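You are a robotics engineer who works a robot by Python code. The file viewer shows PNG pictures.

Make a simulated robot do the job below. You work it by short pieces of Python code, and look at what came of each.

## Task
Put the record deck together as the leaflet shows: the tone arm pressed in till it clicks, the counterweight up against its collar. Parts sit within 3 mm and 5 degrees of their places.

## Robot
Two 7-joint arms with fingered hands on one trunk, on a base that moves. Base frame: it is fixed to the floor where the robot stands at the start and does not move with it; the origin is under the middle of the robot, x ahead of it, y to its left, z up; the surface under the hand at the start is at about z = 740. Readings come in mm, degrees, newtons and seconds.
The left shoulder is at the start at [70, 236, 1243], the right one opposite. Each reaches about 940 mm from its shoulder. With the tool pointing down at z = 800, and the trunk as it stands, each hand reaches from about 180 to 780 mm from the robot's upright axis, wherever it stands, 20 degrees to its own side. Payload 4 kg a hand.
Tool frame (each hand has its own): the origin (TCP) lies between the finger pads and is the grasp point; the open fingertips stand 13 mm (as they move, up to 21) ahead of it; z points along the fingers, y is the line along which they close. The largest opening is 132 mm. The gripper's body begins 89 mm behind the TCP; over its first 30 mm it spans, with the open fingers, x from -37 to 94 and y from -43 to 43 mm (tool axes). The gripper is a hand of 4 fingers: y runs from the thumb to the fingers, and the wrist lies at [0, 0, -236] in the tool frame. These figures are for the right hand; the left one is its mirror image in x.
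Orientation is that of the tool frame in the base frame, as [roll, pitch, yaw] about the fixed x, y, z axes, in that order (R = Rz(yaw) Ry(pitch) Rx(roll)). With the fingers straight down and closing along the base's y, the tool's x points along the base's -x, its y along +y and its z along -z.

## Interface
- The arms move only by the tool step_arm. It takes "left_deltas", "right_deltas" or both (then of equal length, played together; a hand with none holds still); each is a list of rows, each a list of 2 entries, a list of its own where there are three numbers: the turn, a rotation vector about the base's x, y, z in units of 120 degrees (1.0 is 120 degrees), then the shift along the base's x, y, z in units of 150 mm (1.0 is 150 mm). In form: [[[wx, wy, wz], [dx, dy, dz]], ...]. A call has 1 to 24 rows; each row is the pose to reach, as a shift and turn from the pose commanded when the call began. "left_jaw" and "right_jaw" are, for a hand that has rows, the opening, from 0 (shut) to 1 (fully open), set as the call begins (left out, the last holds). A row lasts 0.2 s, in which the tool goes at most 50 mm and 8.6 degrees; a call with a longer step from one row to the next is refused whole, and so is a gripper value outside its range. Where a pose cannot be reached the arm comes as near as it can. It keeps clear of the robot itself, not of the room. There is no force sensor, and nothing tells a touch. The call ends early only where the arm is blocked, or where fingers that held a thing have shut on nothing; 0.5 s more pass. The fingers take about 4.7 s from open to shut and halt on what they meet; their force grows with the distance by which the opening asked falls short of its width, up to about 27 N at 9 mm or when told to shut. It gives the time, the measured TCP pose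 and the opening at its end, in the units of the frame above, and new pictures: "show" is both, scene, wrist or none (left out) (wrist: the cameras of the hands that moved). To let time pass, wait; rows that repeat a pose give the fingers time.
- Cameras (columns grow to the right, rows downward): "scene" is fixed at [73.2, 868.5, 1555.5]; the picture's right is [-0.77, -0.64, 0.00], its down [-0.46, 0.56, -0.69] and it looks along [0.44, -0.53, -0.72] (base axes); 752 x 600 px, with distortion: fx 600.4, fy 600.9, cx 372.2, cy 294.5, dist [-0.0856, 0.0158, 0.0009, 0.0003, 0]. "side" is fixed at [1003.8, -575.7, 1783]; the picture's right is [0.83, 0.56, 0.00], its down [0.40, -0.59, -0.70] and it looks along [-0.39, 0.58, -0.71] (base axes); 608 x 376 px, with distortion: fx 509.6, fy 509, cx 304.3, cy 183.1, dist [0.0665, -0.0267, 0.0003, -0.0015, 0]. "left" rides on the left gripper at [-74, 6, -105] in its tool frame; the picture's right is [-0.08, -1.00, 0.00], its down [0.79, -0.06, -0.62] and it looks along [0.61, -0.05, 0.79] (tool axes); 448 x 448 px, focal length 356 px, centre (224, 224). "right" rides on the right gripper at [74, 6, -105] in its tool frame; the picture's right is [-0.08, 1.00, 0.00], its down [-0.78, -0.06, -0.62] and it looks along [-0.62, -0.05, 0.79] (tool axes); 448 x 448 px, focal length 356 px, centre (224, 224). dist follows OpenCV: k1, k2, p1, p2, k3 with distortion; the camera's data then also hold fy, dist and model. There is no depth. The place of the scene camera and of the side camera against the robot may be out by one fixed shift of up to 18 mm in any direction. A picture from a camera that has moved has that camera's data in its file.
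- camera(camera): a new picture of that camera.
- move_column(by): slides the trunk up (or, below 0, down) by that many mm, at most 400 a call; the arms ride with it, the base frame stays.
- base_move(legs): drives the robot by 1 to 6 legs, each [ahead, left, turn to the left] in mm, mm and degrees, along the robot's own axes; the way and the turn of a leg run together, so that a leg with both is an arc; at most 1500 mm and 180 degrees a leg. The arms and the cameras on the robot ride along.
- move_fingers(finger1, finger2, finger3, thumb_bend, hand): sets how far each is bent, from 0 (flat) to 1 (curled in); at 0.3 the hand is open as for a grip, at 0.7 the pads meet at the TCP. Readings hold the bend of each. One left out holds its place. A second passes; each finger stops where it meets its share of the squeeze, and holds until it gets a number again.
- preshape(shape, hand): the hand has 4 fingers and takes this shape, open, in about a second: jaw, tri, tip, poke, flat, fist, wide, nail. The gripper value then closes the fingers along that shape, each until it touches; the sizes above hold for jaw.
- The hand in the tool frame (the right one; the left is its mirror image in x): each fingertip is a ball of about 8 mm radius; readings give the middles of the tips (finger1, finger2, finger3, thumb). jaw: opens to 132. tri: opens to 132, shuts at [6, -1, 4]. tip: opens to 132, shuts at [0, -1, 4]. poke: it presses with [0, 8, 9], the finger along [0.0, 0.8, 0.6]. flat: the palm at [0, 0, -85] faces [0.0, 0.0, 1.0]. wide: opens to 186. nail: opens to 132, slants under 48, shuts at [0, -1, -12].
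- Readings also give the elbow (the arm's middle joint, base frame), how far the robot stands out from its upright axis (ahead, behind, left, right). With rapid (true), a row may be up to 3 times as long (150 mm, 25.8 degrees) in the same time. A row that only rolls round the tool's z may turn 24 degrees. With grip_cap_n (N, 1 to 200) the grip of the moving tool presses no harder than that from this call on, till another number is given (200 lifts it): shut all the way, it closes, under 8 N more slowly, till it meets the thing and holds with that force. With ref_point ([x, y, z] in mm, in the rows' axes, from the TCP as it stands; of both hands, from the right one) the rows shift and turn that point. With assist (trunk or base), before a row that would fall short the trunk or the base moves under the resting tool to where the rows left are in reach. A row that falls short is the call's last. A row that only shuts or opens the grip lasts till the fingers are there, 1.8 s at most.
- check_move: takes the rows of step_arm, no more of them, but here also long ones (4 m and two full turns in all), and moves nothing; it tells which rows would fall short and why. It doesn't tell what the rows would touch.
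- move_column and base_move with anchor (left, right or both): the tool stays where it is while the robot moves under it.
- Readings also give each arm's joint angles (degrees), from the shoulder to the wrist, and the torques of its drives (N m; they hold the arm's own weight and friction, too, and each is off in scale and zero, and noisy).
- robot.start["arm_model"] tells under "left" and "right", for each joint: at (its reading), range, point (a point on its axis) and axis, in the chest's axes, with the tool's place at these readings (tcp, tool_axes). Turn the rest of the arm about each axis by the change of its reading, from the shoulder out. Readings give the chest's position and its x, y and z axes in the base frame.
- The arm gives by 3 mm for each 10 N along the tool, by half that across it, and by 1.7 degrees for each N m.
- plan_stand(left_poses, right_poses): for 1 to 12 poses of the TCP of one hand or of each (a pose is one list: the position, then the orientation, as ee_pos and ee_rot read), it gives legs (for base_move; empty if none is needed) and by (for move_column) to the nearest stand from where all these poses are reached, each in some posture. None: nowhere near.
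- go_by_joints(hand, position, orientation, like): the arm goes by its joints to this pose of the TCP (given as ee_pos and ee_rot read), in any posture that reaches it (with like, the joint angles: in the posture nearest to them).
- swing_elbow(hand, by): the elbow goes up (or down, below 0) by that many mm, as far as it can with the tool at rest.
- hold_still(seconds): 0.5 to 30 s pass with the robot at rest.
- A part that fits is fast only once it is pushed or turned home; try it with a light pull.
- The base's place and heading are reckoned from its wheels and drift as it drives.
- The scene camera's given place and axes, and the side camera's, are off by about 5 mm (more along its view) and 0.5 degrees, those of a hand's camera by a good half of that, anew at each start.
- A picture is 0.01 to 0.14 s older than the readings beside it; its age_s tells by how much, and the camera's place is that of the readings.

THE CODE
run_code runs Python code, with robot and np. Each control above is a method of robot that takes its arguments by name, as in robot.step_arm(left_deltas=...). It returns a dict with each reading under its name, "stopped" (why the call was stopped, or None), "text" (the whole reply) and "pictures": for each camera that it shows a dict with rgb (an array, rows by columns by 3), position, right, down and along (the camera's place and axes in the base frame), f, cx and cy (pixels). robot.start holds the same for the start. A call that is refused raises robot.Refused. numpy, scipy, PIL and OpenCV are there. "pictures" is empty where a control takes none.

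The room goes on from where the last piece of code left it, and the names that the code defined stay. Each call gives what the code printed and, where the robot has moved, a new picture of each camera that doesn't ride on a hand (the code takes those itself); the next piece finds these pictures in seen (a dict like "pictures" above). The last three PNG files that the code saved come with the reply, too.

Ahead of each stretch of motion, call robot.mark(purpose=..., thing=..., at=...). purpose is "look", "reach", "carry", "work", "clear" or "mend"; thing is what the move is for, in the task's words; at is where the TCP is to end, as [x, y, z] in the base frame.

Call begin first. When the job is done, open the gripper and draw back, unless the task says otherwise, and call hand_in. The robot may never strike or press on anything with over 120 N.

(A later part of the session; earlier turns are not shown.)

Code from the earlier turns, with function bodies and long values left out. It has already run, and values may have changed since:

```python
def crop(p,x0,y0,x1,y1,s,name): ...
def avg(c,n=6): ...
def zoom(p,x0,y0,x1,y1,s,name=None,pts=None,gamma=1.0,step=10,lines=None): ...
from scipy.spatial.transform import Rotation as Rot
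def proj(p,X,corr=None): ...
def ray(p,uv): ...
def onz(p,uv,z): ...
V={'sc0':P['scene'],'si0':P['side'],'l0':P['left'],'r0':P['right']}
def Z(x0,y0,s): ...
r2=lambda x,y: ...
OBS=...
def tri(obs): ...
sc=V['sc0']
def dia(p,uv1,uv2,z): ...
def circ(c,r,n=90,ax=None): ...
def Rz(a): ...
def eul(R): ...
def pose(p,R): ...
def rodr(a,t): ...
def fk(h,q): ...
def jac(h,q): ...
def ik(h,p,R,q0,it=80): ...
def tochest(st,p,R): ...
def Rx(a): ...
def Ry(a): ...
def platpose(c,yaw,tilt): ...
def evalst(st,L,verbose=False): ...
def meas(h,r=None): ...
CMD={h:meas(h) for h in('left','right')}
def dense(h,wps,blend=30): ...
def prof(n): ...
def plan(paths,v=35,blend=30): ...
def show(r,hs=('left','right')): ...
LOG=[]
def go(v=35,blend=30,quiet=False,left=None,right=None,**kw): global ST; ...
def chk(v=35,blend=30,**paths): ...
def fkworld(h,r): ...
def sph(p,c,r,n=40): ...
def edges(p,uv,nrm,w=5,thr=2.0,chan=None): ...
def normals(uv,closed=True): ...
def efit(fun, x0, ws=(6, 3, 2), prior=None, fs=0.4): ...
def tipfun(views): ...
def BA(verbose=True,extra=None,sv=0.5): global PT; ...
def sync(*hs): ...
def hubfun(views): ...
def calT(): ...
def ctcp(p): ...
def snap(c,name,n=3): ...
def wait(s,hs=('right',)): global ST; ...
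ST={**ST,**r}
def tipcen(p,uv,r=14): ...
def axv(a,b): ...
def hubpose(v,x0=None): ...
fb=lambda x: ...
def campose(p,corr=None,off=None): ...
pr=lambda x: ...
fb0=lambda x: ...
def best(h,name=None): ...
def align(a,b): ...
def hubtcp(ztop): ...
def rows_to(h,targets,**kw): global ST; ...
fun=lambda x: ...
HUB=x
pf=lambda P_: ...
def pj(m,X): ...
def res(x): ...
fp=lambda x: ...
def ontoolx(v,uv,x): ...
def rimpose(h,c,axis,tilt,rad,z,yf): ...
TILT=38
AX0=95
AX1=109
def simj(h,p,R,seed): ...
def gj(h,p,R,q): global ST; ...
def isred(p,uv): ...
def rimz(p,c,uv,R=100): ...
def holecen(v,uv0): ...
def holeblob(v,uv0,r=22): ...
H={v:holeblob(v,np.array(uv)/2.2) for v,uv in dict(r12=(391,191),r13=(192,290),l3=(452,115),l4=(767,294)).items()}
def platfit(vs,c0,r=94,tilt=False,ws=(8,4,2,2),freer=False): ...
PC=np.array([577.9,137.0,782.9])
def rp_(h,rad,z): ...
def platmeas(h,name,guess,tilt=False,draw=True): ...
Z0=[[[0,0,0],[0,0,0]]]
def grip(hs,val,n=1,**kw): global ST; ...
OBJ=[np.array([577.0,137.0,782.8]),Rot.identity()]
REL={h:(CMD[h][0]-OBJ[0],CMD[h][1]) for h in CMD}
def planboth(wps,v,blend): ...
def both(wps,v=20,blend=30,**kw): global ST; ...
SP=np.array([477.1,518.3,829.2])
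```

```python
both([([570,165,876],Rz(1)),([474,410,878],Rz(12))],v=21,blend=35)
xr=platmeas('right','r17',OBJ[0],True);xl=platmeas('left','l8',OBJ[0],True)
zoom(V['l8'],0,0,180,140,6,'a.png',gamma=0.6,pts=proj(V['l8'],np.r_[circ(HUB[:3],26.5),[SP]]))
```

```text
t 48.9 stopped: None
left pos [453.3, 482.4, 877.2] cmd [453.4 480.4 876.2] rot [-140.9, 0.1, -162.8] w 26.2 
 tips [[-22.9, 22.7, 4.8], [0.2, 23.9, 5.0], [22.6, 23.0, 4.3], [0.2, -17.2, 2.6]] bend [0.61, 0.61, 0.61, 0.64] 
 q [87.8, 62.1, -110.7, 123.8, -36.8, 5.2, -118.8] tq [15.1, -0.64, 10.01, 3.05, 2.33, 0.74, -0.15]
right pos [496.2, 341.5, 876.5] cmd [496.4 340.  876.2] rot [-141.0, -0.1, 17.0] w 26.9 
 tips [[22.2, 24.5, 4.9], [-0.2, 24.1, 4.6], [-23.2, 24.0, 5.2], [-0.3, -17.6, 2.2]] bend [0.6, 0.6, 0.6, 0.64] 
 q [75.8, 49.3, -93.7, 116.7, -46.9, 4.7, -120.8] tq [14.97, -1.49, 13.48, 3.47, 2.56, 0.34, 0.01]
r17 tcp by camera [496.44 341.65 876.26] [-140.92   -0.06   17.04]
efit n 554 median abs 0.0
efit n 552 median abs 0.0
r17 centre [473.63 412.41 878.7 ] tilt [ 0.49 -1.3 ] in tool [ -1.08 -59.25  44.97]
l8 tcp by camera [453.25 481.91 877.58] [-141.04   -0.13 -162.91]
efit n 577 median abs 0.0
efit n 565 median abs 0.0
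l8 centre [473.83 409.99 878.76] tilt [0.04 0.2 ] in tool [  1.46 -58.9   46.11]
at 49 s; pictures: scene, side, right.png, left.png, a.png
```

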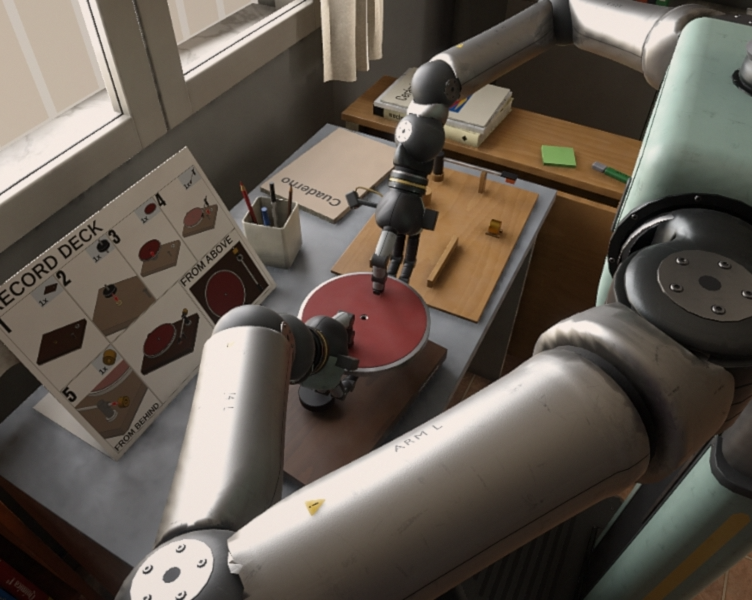

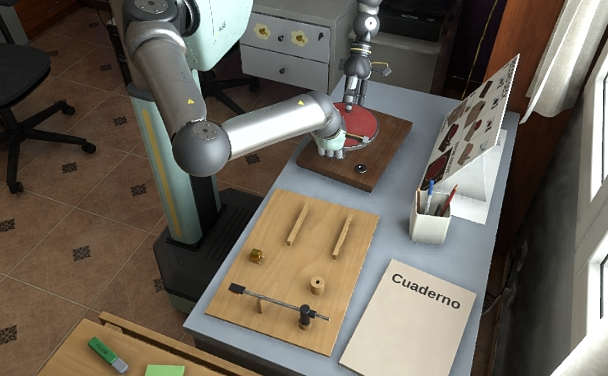

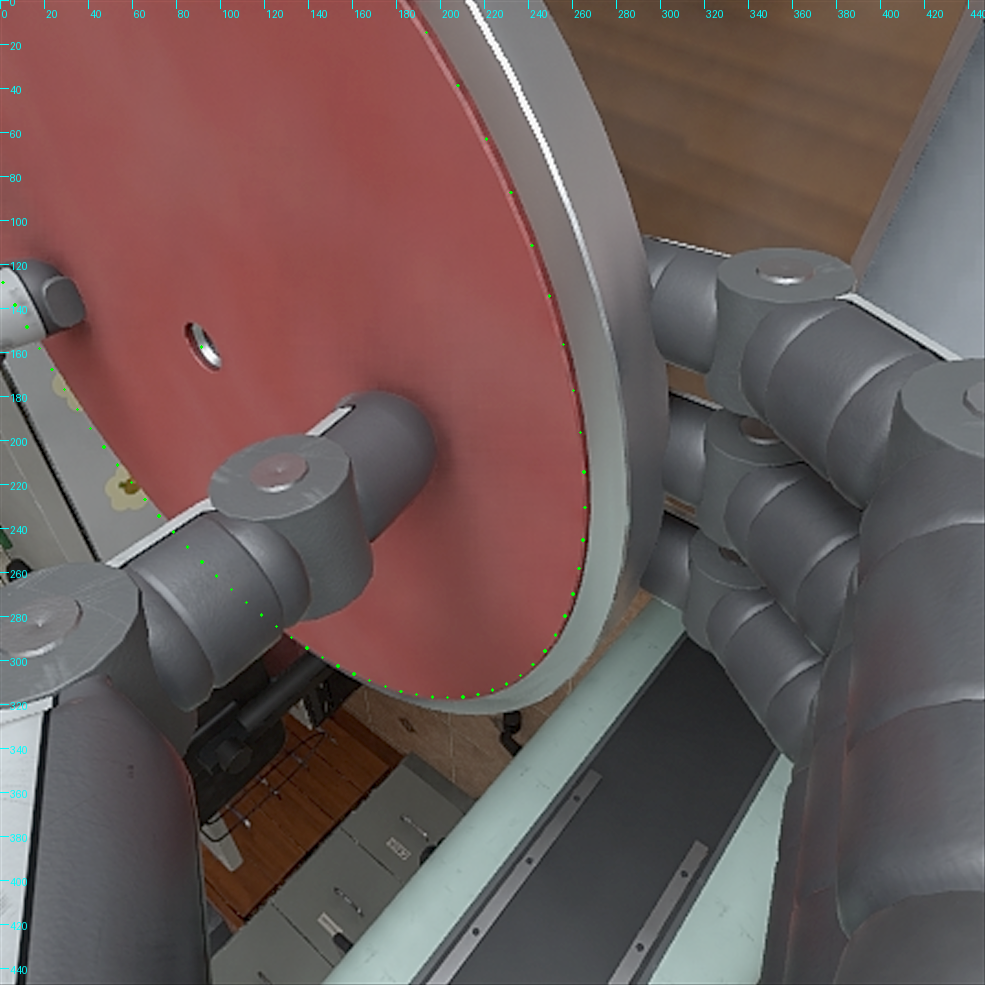

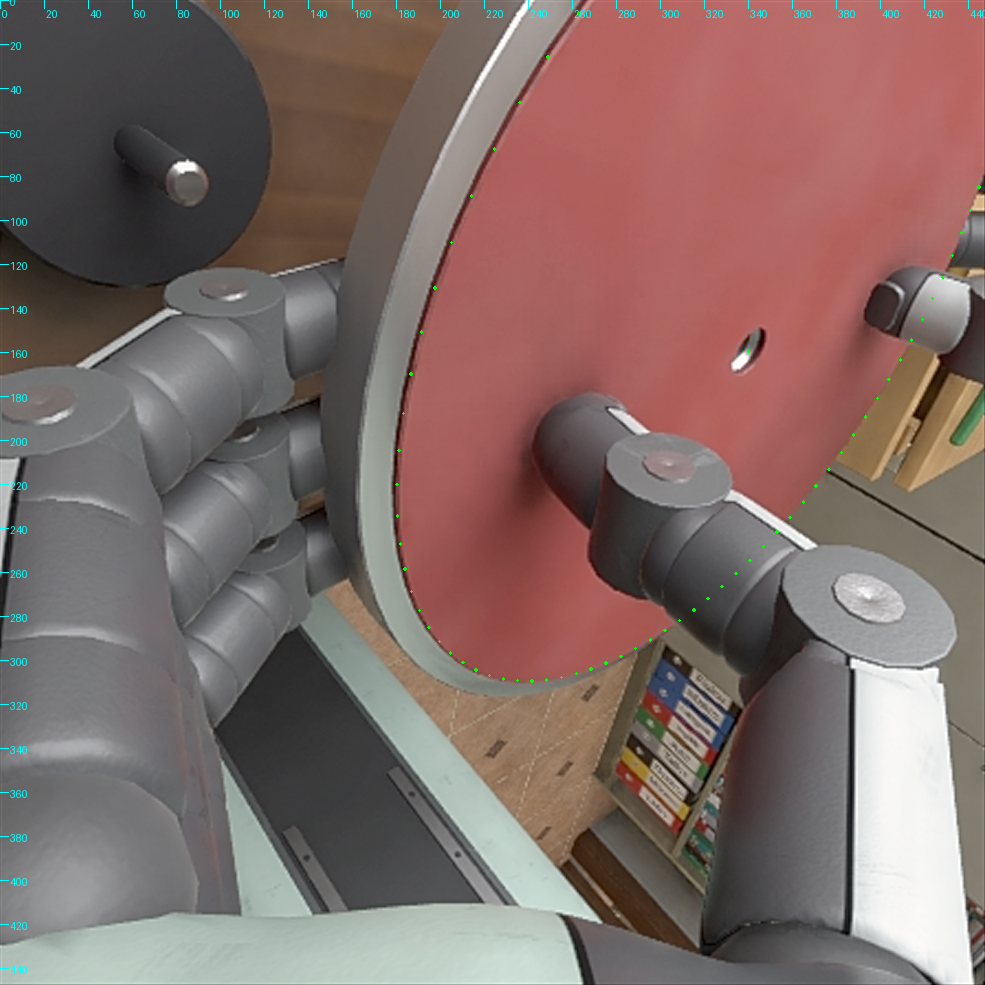

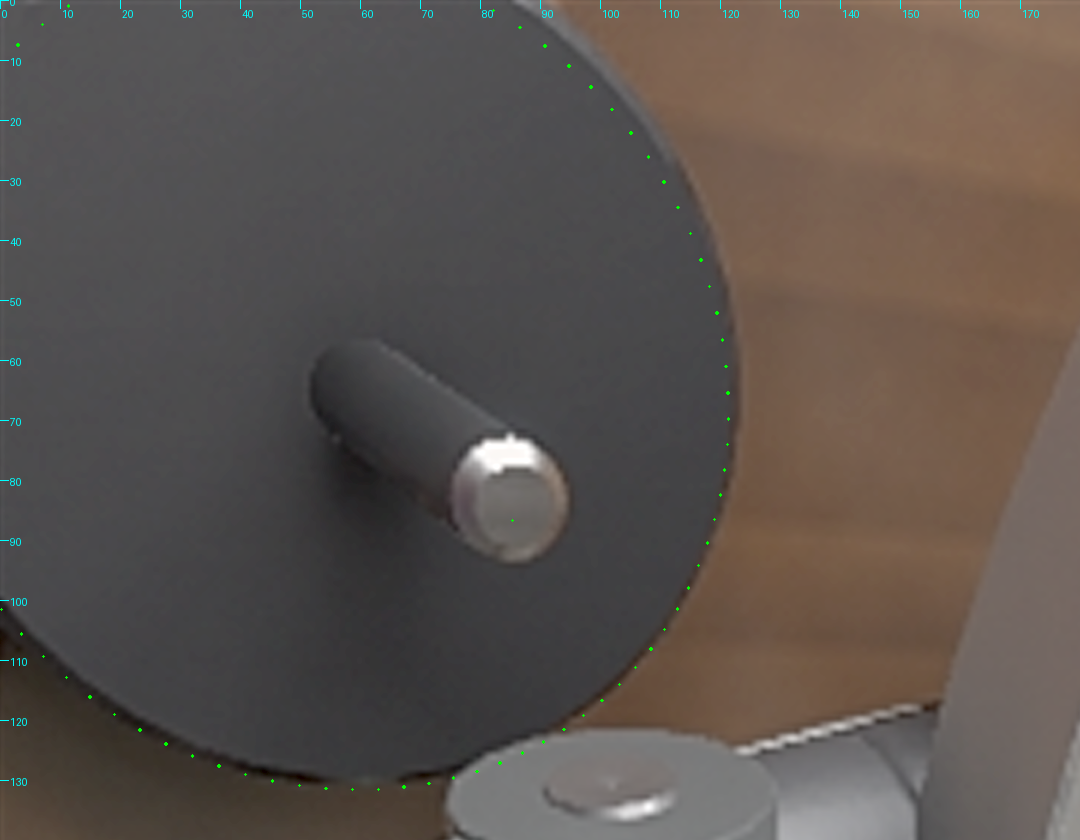

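```python
print('spindle by l8',onz(V['l8'],(86.2,84.6),829.2))
s=snap('scene','sc3');hs=holeblob('sc3',proj(s,OBJ[0])[0],9);print('platter by scene',onz(s,hs,878.3),'bearing by scene',onz(sc,OBS['bear']['sc0'],785))
both([([477.5,514,872],Rz(14)),([477.5,517.6,847],Rx(-0.3)*Rz(14))],v=14,blend=15)
xr=platmeas('right','r18',OBJ[0],True);xl=platmeas('left','l9',OBJ[0],True)
def platbest(xr,xl,r,l):
    return (xr[:3]+best('right',r)[0]-V[r]['tcp'][0]+xl[:3]+best('left',l)[0]-V[l]['tcp'][0])/2,np.degrees(xr[3:5]+xl[3:5])/2
print(platbest(xr,xl,'r18','l9'))
```

```text
spindle by l8 [477.89 518.12 829.2 ]
platter by scene [472.03 412.17 878.3 ] bearing by scene [476.12 519.88 785.  ]
t 52.5 stopped: None
left pos [454.9, 587.8, 844.8] cmd [454.5 587.2 844.8] rot [-140.6, 0.1, -161.0] w 25.8 
 tips [[-23.4, 22.0, 6.2], [-0.4, 24.0, 5.2], [23.8, 22.7, 5.4], [-0.2, -17.7, 3.3]] bend [0.61, 0.61, 0.61, 0.64] 
 q [87.6, 70.7, -114.6, 113.3, -36.6, 16.2, -132.5] tq [14.26, 0.26, 10.39, 1.51, 1.74, 0.26, 0.04]
right pos [503.4, 446.2, 845.4] cmd [502.3 448.4 845.6] rot [-141.8, 0.0, 18.7] w 27.4 
 tips [[22.5, 23.0, 5.7], [-0.2, 24.1, 4.6], [-23.2, 24.0, 5.2], [-0.7, -18.5, 1.9]] bend [0.61, 0.6, 0.61, 0.64] 
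 q [74.1, 30.5, -94.5, 102.3, -46.1, 1.8, -119.3] tq [16.09, -0.92, 11.86, 3.6, 1.53, 0.16, -0.09]
r18 tcp by camera [502.58 447.44 845.44] [-141.65    0.09   18.69]
efit n 554 median abs 0.0
efit n 549 median abs 0.0
r18 centre [477.71 518.1  847.8 ] tilt [ 0.31 -0.77] in tool [ -0.93 -60.21  44.62]
l9 tcp by camera [455.9  588.18 845.57] [-140.6     0.07 -161.07]
efit n 577 median abs 0.0
efit n 560 median abs 0.0
l9 centre [478.55 516.32 847.37] tilt [-0.16  0.73] in tool [  1.88 -59.35  46.41]
(array([478.08, 516.8 , 847.38]), array([ 0.07, -0.02]))
at 52 s; pictures: scene, side, right.png, left.png
```

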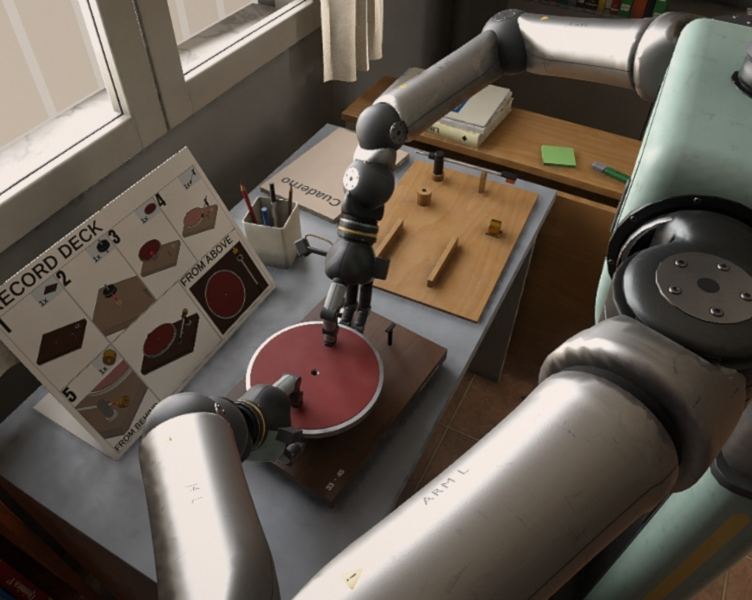

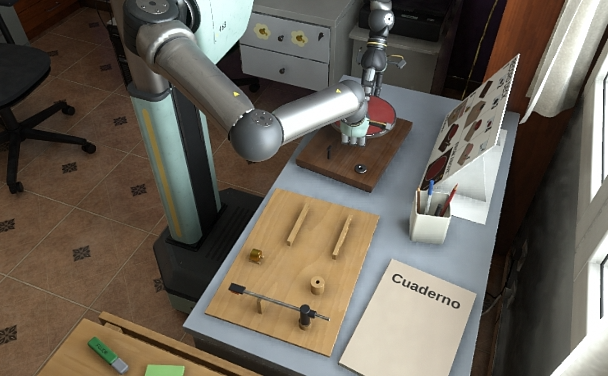

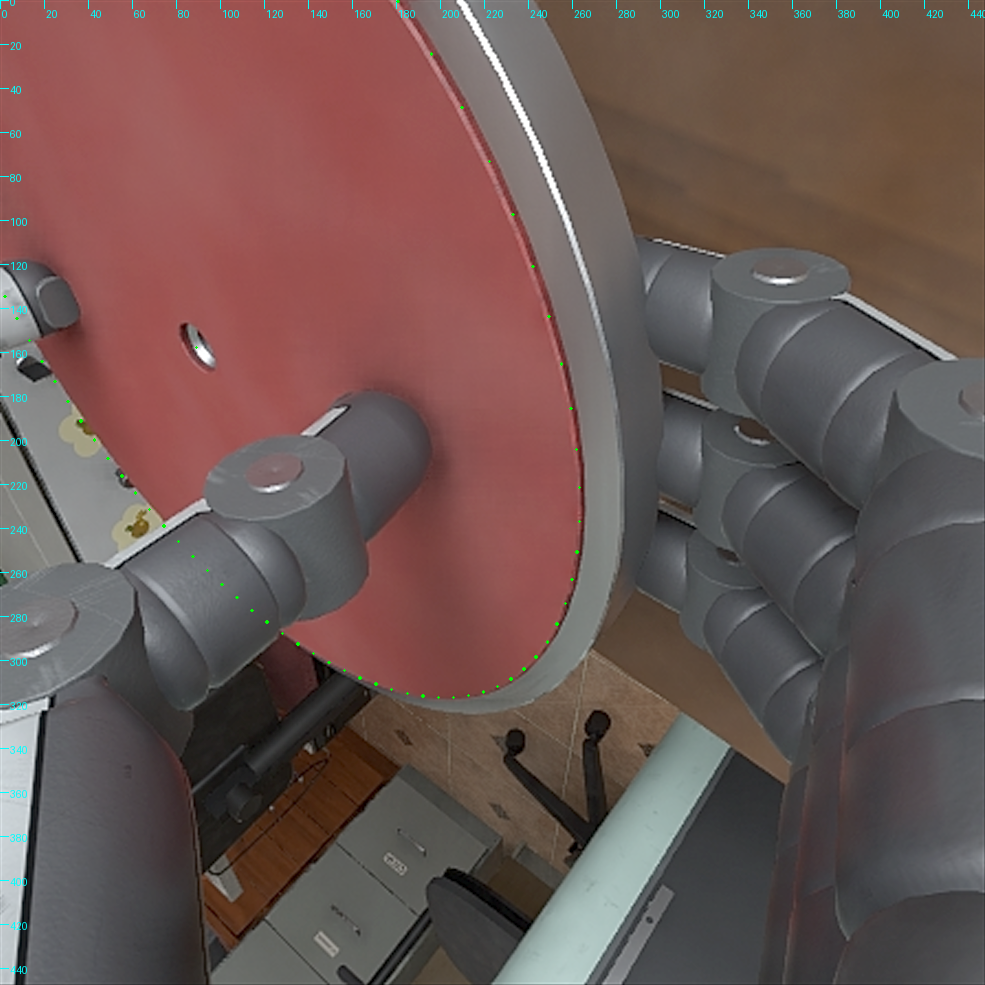

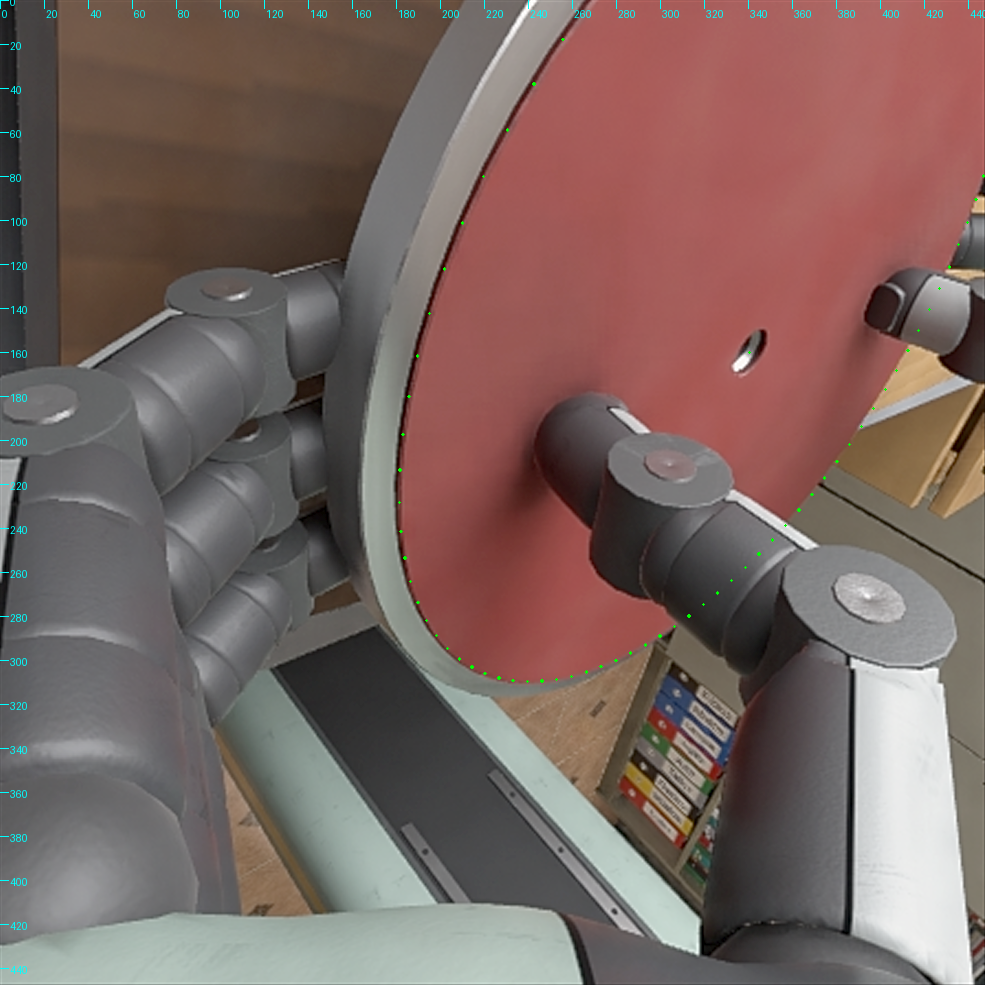

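```python
s=snap('scene','sc4');hs=holeblob('sc4',proj(s,OBJ[0])[0],9);ps=onz(s,hs,847.2);print('platter by scene',ps,'spindle 476.3 520.1')
ds=np.array([476.3,520.1])-ps[:2];dh=np.array([477.8,518.2])-[478.08,516.8];print(ds,dh)
if np.linalg.norm(ds-dh)<1.8:
    d=(ds+dh)/2;c=OBJ[0]+[d[0],d[1],0]
    both([(c-[0,0,2],None),(c-[0,0,10],None)],v=2.6,blend=1)
    xr=platmeas('right','r19',OBJ[0],True);xl=platmeas('left','l10',OBJ[0],True)
    print(platbest(xr,xl,'r19','l10'),OBJ[0])
```

```text
platter by scene [476.17 519.16 847.2 ] spindle 476.3 520.1
[0.13 0.94] [-0.28  1.4 ]
t 54.3 stopped: None
left pos [454.4, 588.2, 834.8] cmd [454.4 588.4 834.8] rot [-140.5, 0.1, -161.1] w 25.8 
 tips [[-23.4, 22.0, 6.2], [-0.4, 24.0, 5.2], [22.9, 22.9, 5.2], [-0.3, -17.1, 2.2]] bend [0.61, 0.61, 0.61, 0.64] 
 q [86.2, 70.1, -114.9, 112.2, -35.4, 16.1, -133.4] tq [14.41, -0.15, 10.6, 2.58, 2.16, 0.78, -0.01]
right pos [502.5, 448.5, 835.2] cmd [502.2 449.5 835.6] rot [-141.9, 0.1, 18.7] w 27.4 
 tips [[22.5, 23.0, 5.7], [-0.2, 24.1, 4.6], [-23.2, 24.0, 5.2], [-0.2, -17.1, 2.4]] bend [0.61, 0.6, 0.61, 0.64] 
 q [73.2, 29.9, -95.0, 101.1, -45.5, 1.4, -120.2] tq [16.15, -3.38, 13.31, 3.71, 2.36, 0.47, 0.03]
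r19 tcp by camera [502.63 449.86 834.68] [-141.84    0.06   18.66]
efit n 554 median abs 0.0
efit n 547 median abs 0.0
r19 centre [477.69 520.36 836.52] tilt [ 0.25 -0.57] in tool [ -1.07 -59.94  44.75]
l10 tcp by camera [454.39 590.1  833.36] [-140.51    0.09 -161.12]
efit n 577 median abs 0.0
efit n 560 median abs 0.0
l10 centre [476.77 518.33 835.43] tilt [-0.2   1.02] in tool [  2.04 -59.32  46.2 ]
(array([477.2 , 518.53, 836.46]), array([0.02, 0.22])) [477.43 518.77 837.  ]
at 54 s; pictures: scene, side, right.png, left.png
```

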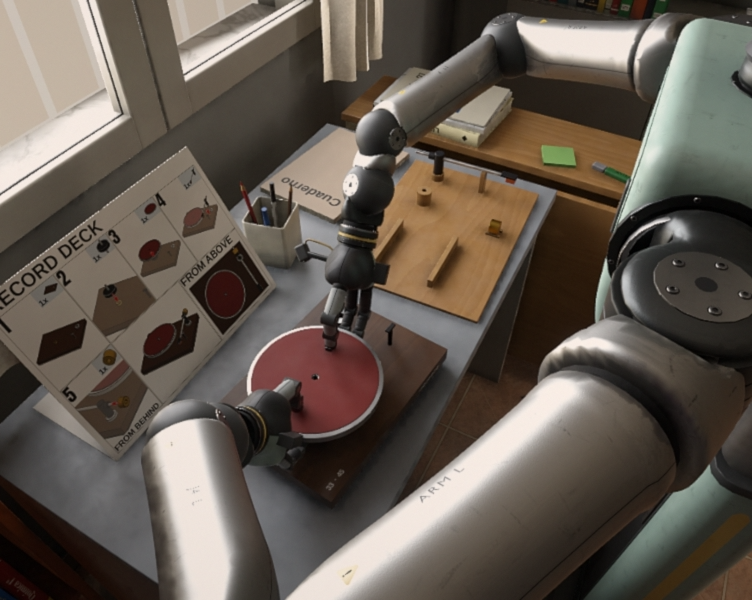

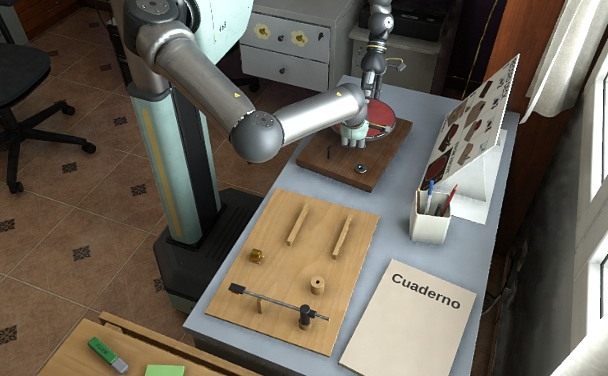

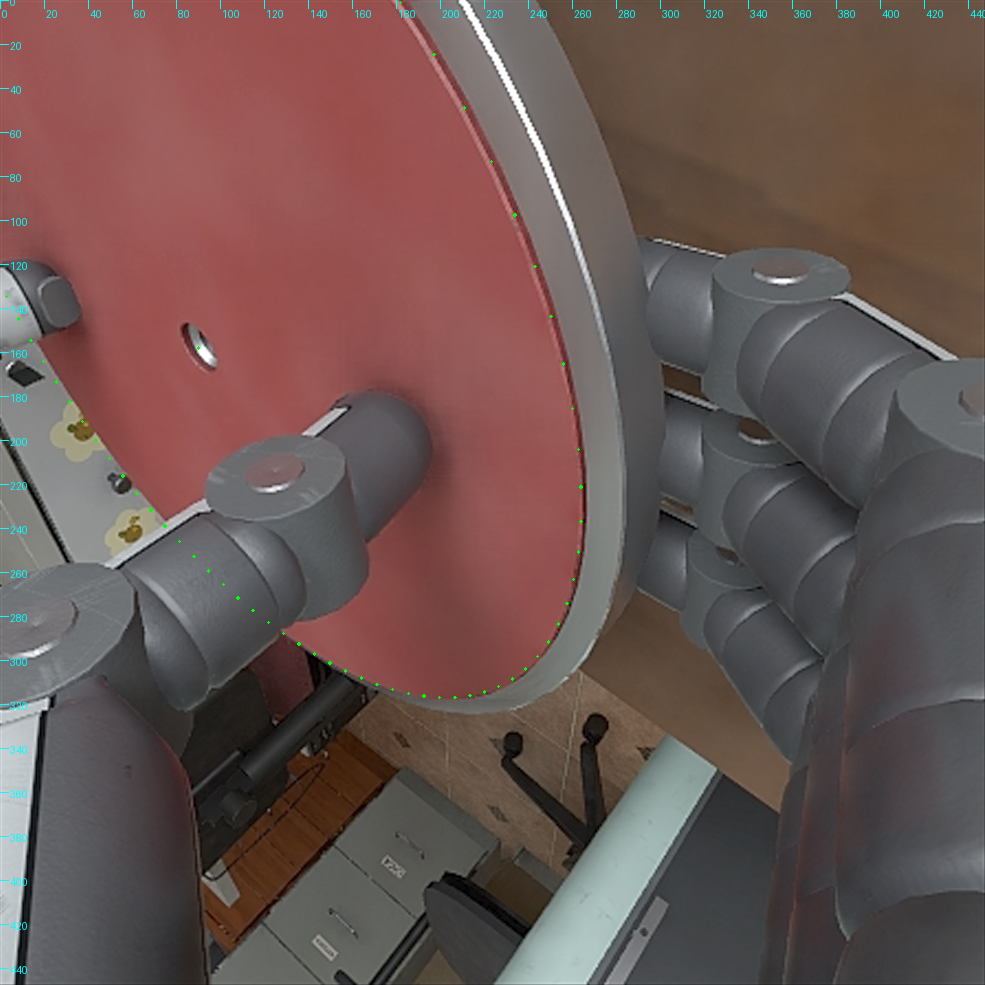

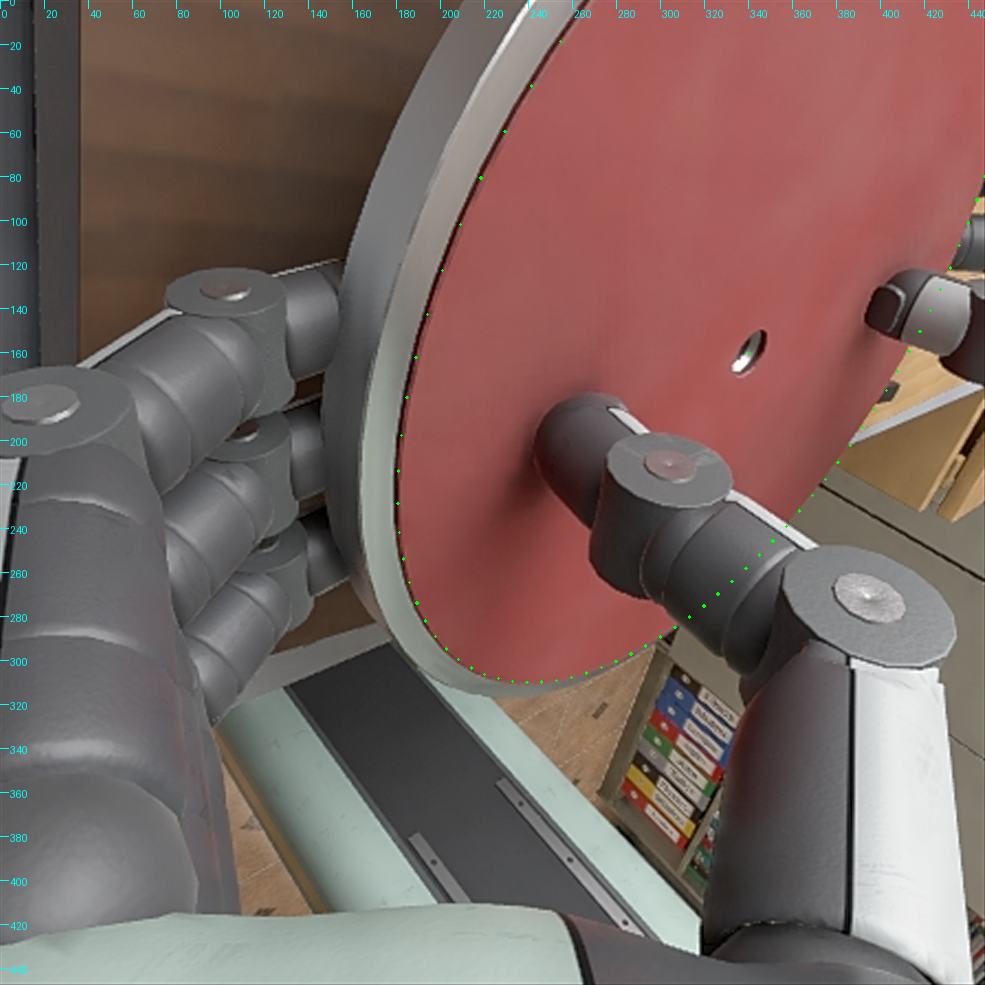

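```python
both([([OBJ[0][0],OBJ[0][1]-0.2,816.0],None)],v=5)
def platmeas2(h,name,guess,ref):
    p=snap(h,name);H[name]=H[ref]
    zoom(p,0,0,448,448,2.2,h+'.png',step=20,gamma=0.7,pts=proj(p,np.r_[circ(guess,94,90),[SP]]))
platmeas2('right','r20',OBJ[0],'r19');platmeas2('left','l11',OBJ[0],'l10')
```

```text
t 55.9 stopped: None
left pos [455.2, 590.5, 813.5] cmd [454.4 588.2 813.8] rot [-140.5, 0.1, -161.2] w 25.8 
 tips [[-23.4, 22.0, 6.2], [-0.7, 23.0, 4.6], [22.9, 21.6, 5.1], [0.2, -17.9, 2.2]] bend [0.62, 0.61, 0.62, 0.64] 
 q [83.5, 68.7, -115.5, 110.0, -33.0, 15.7, -134.7] tq [14.5, 0.4, 10.22, 2.74, 2.0, 0.77, -0.02]
right pos [501.6, 448.2, 814.3] cmd [502.2 449.3 814.6] rot [-141.8, 0.1, 18.8] w 27.4 
 tips [[22.5, 23.0, 5.7], [-0.2, 24.1, 4.6], [-23.2, 24.0, 5.2], [-0.2, -17.1, 2.4]] bend [0.61, 0.6, 0.61, 0.64] 
 q [71.4, 29.3, -96.1, 99.0, -43.8, 1.2, -122.6] tq [16.65, -2.13, 12.93, 3.74, 2.07, 0.31, 0.01]
r20 tcp by camera [501.49 448.6  814.09] [-141.76   -0.01   18.77]
l11 tcp by camera [455.21 590.62 812.95] [-140.6     0.17 -161.08]
at 56 s; pictures: scene, side, right.png, left.png
```

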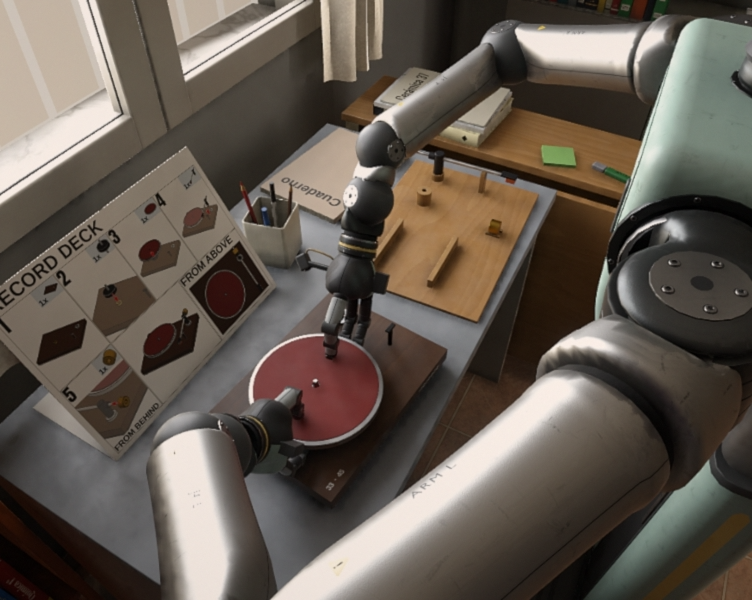

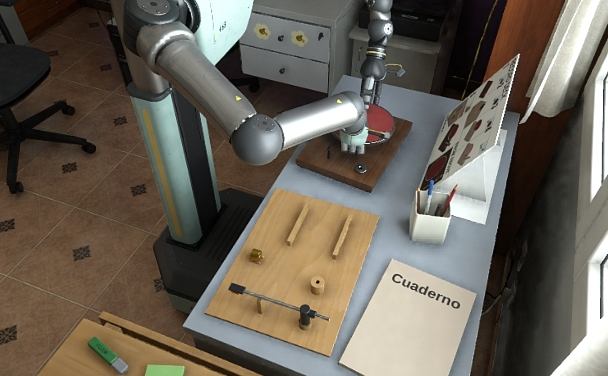

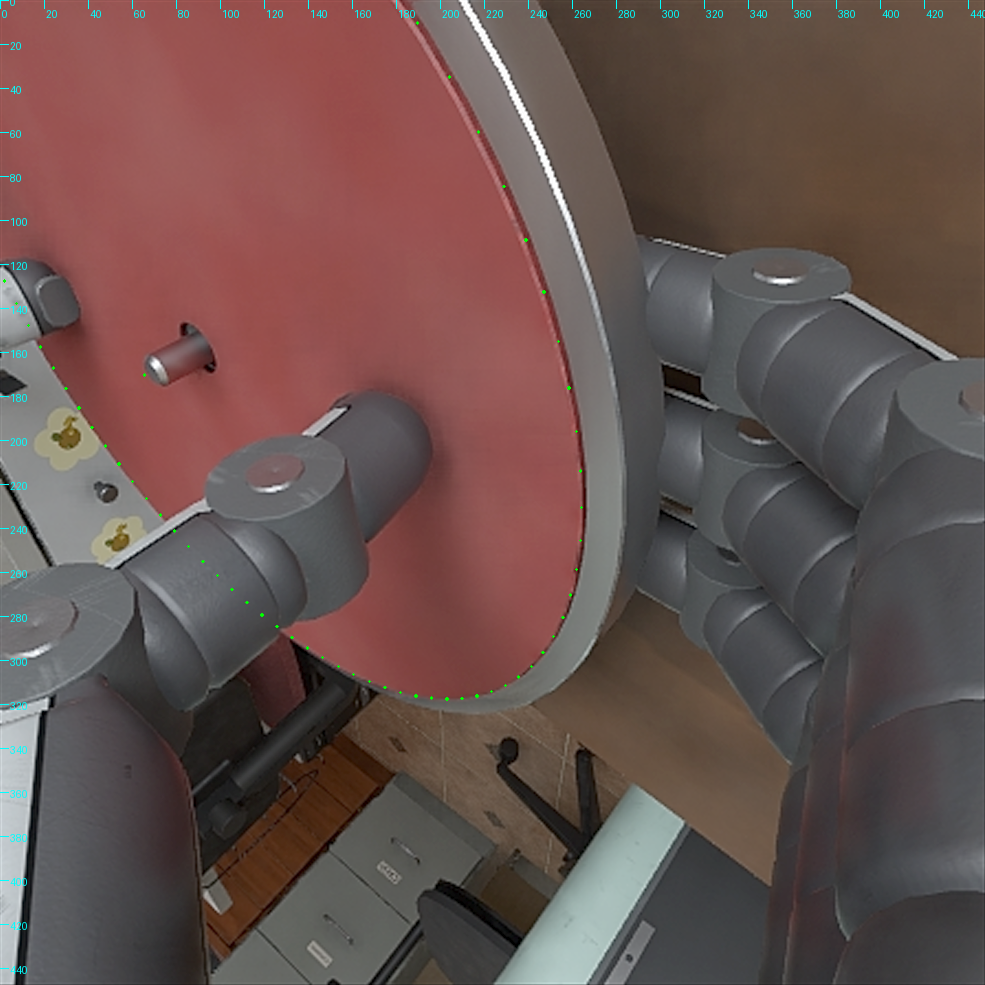

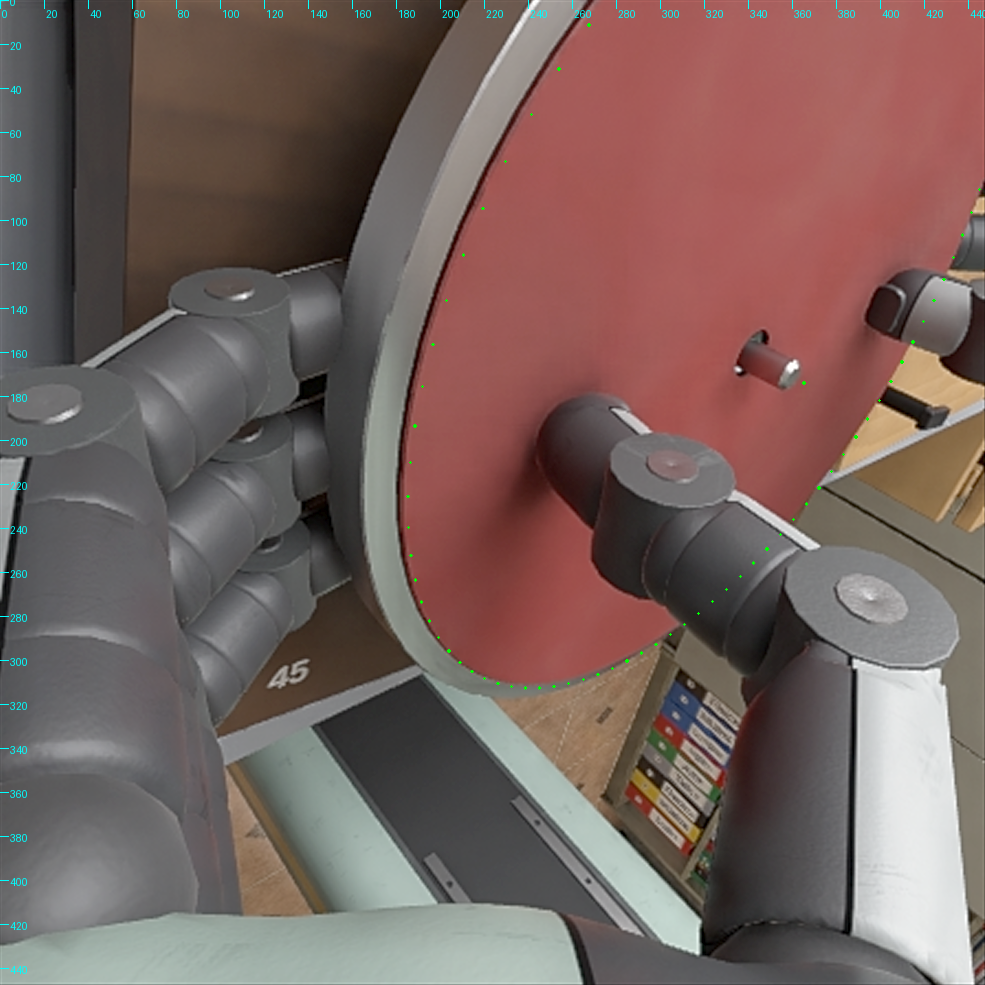

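```python
both([(OBJ[0]-[0,0,1.5],None)],v=1)
robot.mark(purpose='clear',thing='platter',at=[515,412,890])
grip(['left','right'],0.35,grip_cap_n=200)
platmeas2('right','r21',OBJ[0],'r19');platmeas2('left','l12',OBJ[0],'l10')
u=np.array([np.cos(np.radians(AX1)),np.sin(np.radians(AX1)),0])
if min(ST['left_grip_width'],ST['right_grip_width'])>41:
    cl,cr=CMD['left'][0],CMD['right'][0]
    go(v=12,blend=5,left=[(cl+u*24,None),(cl+u*30+[0,0,70],None)],right=[(cr-u*24+[0,0,1],None),(cr-u*30+[0,0,70],None)])
snap('right','r22');snap('left','l13');s=snap('scene','sc5')
zoom(s,195,280,455,510,4,'a.png',gamma=0.7,pts=proj(s,[PT[k] for k in('pl_nr','pl_nl','pl_fl','sock','rest')]))
```

```text
t 56.4 stopped: None
left pos [455.2, 590.3, 813.3] cmd [454.4 588.2 812.3] rot [-140.5, 0.0, -161.0] w 25.8 
 tips [[-23.4, 22.0, 6.2], [-0.7, 23.0, 4.6], [22.9, 21.6, 5.1], [0.2, -17.9, 2.2]] bend [0.62, 0.61, 0.62, 0.64] 
 q [83.5, 68.7, -115.5, 110.0, -32.9, 15.6, -134.7] tq [14.07, -0.05, 10.11, 2.47, 1.89, 0.84, -0.02]
right pos [501.7, 448.0, 814.1] cmd [502.2 449.3 813.1] rot [-141.8, 0.0, 18.8] w 27.4 
 tips [[22.5, 23.0, 5.7], [-0.2, 24.1, 4.6], [-23.2, 24.0, 5.2], [-0.2, -17.1, 2.4]] bend [0.61, 0.6, 0.61, 0.64] 
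 q [71.4, 29.4, -96.1, 99.0, -43.7, 1.2, -122.7] tq [15.57, -3.2, 11.71, 4.53, 1.95, 0.2, 0.0]
t 58.5 stopped: None
left pos [453.8, 588.6, 813.2] cmd [454.4 588.2 812.3] rot [-141.7, -0.2, -161.0] w 46.5 
 tips [[-22.9, 31.1, 5.1], [-0.1, 30.9, 4.0], [23.6, 31.9, 5.0], [-0.3, -33.0, 4.1]] bend [0.56, 0.56, 0.56, 0.56] 
 q [83.8, 68.1, -115.4, 110.1, -34.1, 14.8, -134.0] tq [12.29, 1.42, 7.63, 1.64, 1.09, 0.35, -0.11]
right pos [502.5, 448.1, 812.0] cmd [502.2 449.3 813.1] rot [-142.3, 0.4, 18.8] w 46.7 
 tips [[23.3, 30.8, 5.0], [0.2, 30.8, 5.5], [-22.7, 32.3, 5.5], [0.3, -32.5, 3.7]] bend [0.56, 0.56, 0.56, 0.56] 
 q [71.6, 28.7, -96.3, 98.4, -44.3, 1.3, -122.3] tq [15.71, -0.66, 10.42, 2.65, 1.53, 0.12, 0.05]
r21 tcp by camera [502.55 448.12 812.19] [-142.33    0.3    18.77]
l12 tcp by camera [454.32 588.55 812.11] [-141.73   -0.27 -161.03]
t 61.1 stopped: None
left pos [444.3, 617.4, 882.6] cmd [444.6 616.6 882.3] rot [-141.7, -0.2, -161.0] w 46.5 
 tips [[-22.9, 31.1, 5.1], [-0.1, 30.9, 4.0], [23.6, 31.9, 5.0], [-0.3, -33.0, 4.1]] bend [0.56, 0.56, 0.56, 0.56] 
 q [91.5, 75.8, -110.8, 114.9, -45.1, 19.7, -133.2] tq [11.37, 0.33, 8.32, 0.45, 1.0, 0.41, -0.13]
right pos [512.5, 421.6, 883.2] cmd [512.  421.  883.1] rot [-142.4, 0.4, 18.7] w 46.7 
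 tips [[23.3, 30.8, 5.0], [0.2, 30.8, 5.5], [-22.7, 32.3, 5.5], [0.3, -32.5, 3.7]] bend [0.56, 0.56, 0.56, 0.56] 
 q [78.6, 34.7, -93.4, 106.2, -49.3, 5.2, -116.7] tq [15.3, -1.13, 11.4, 2.04, 1.52, 0.01, 0.04]
r22 tcp by camera [512.43 420.74 882.03] [-142.32    0.31   18.76]
l13 tcp by camera [444.83 617.24 882.65] [-141.75   -0.15 -160.93]
at 61 s; pictures: scene, side, right.png, left.png, a.png
```

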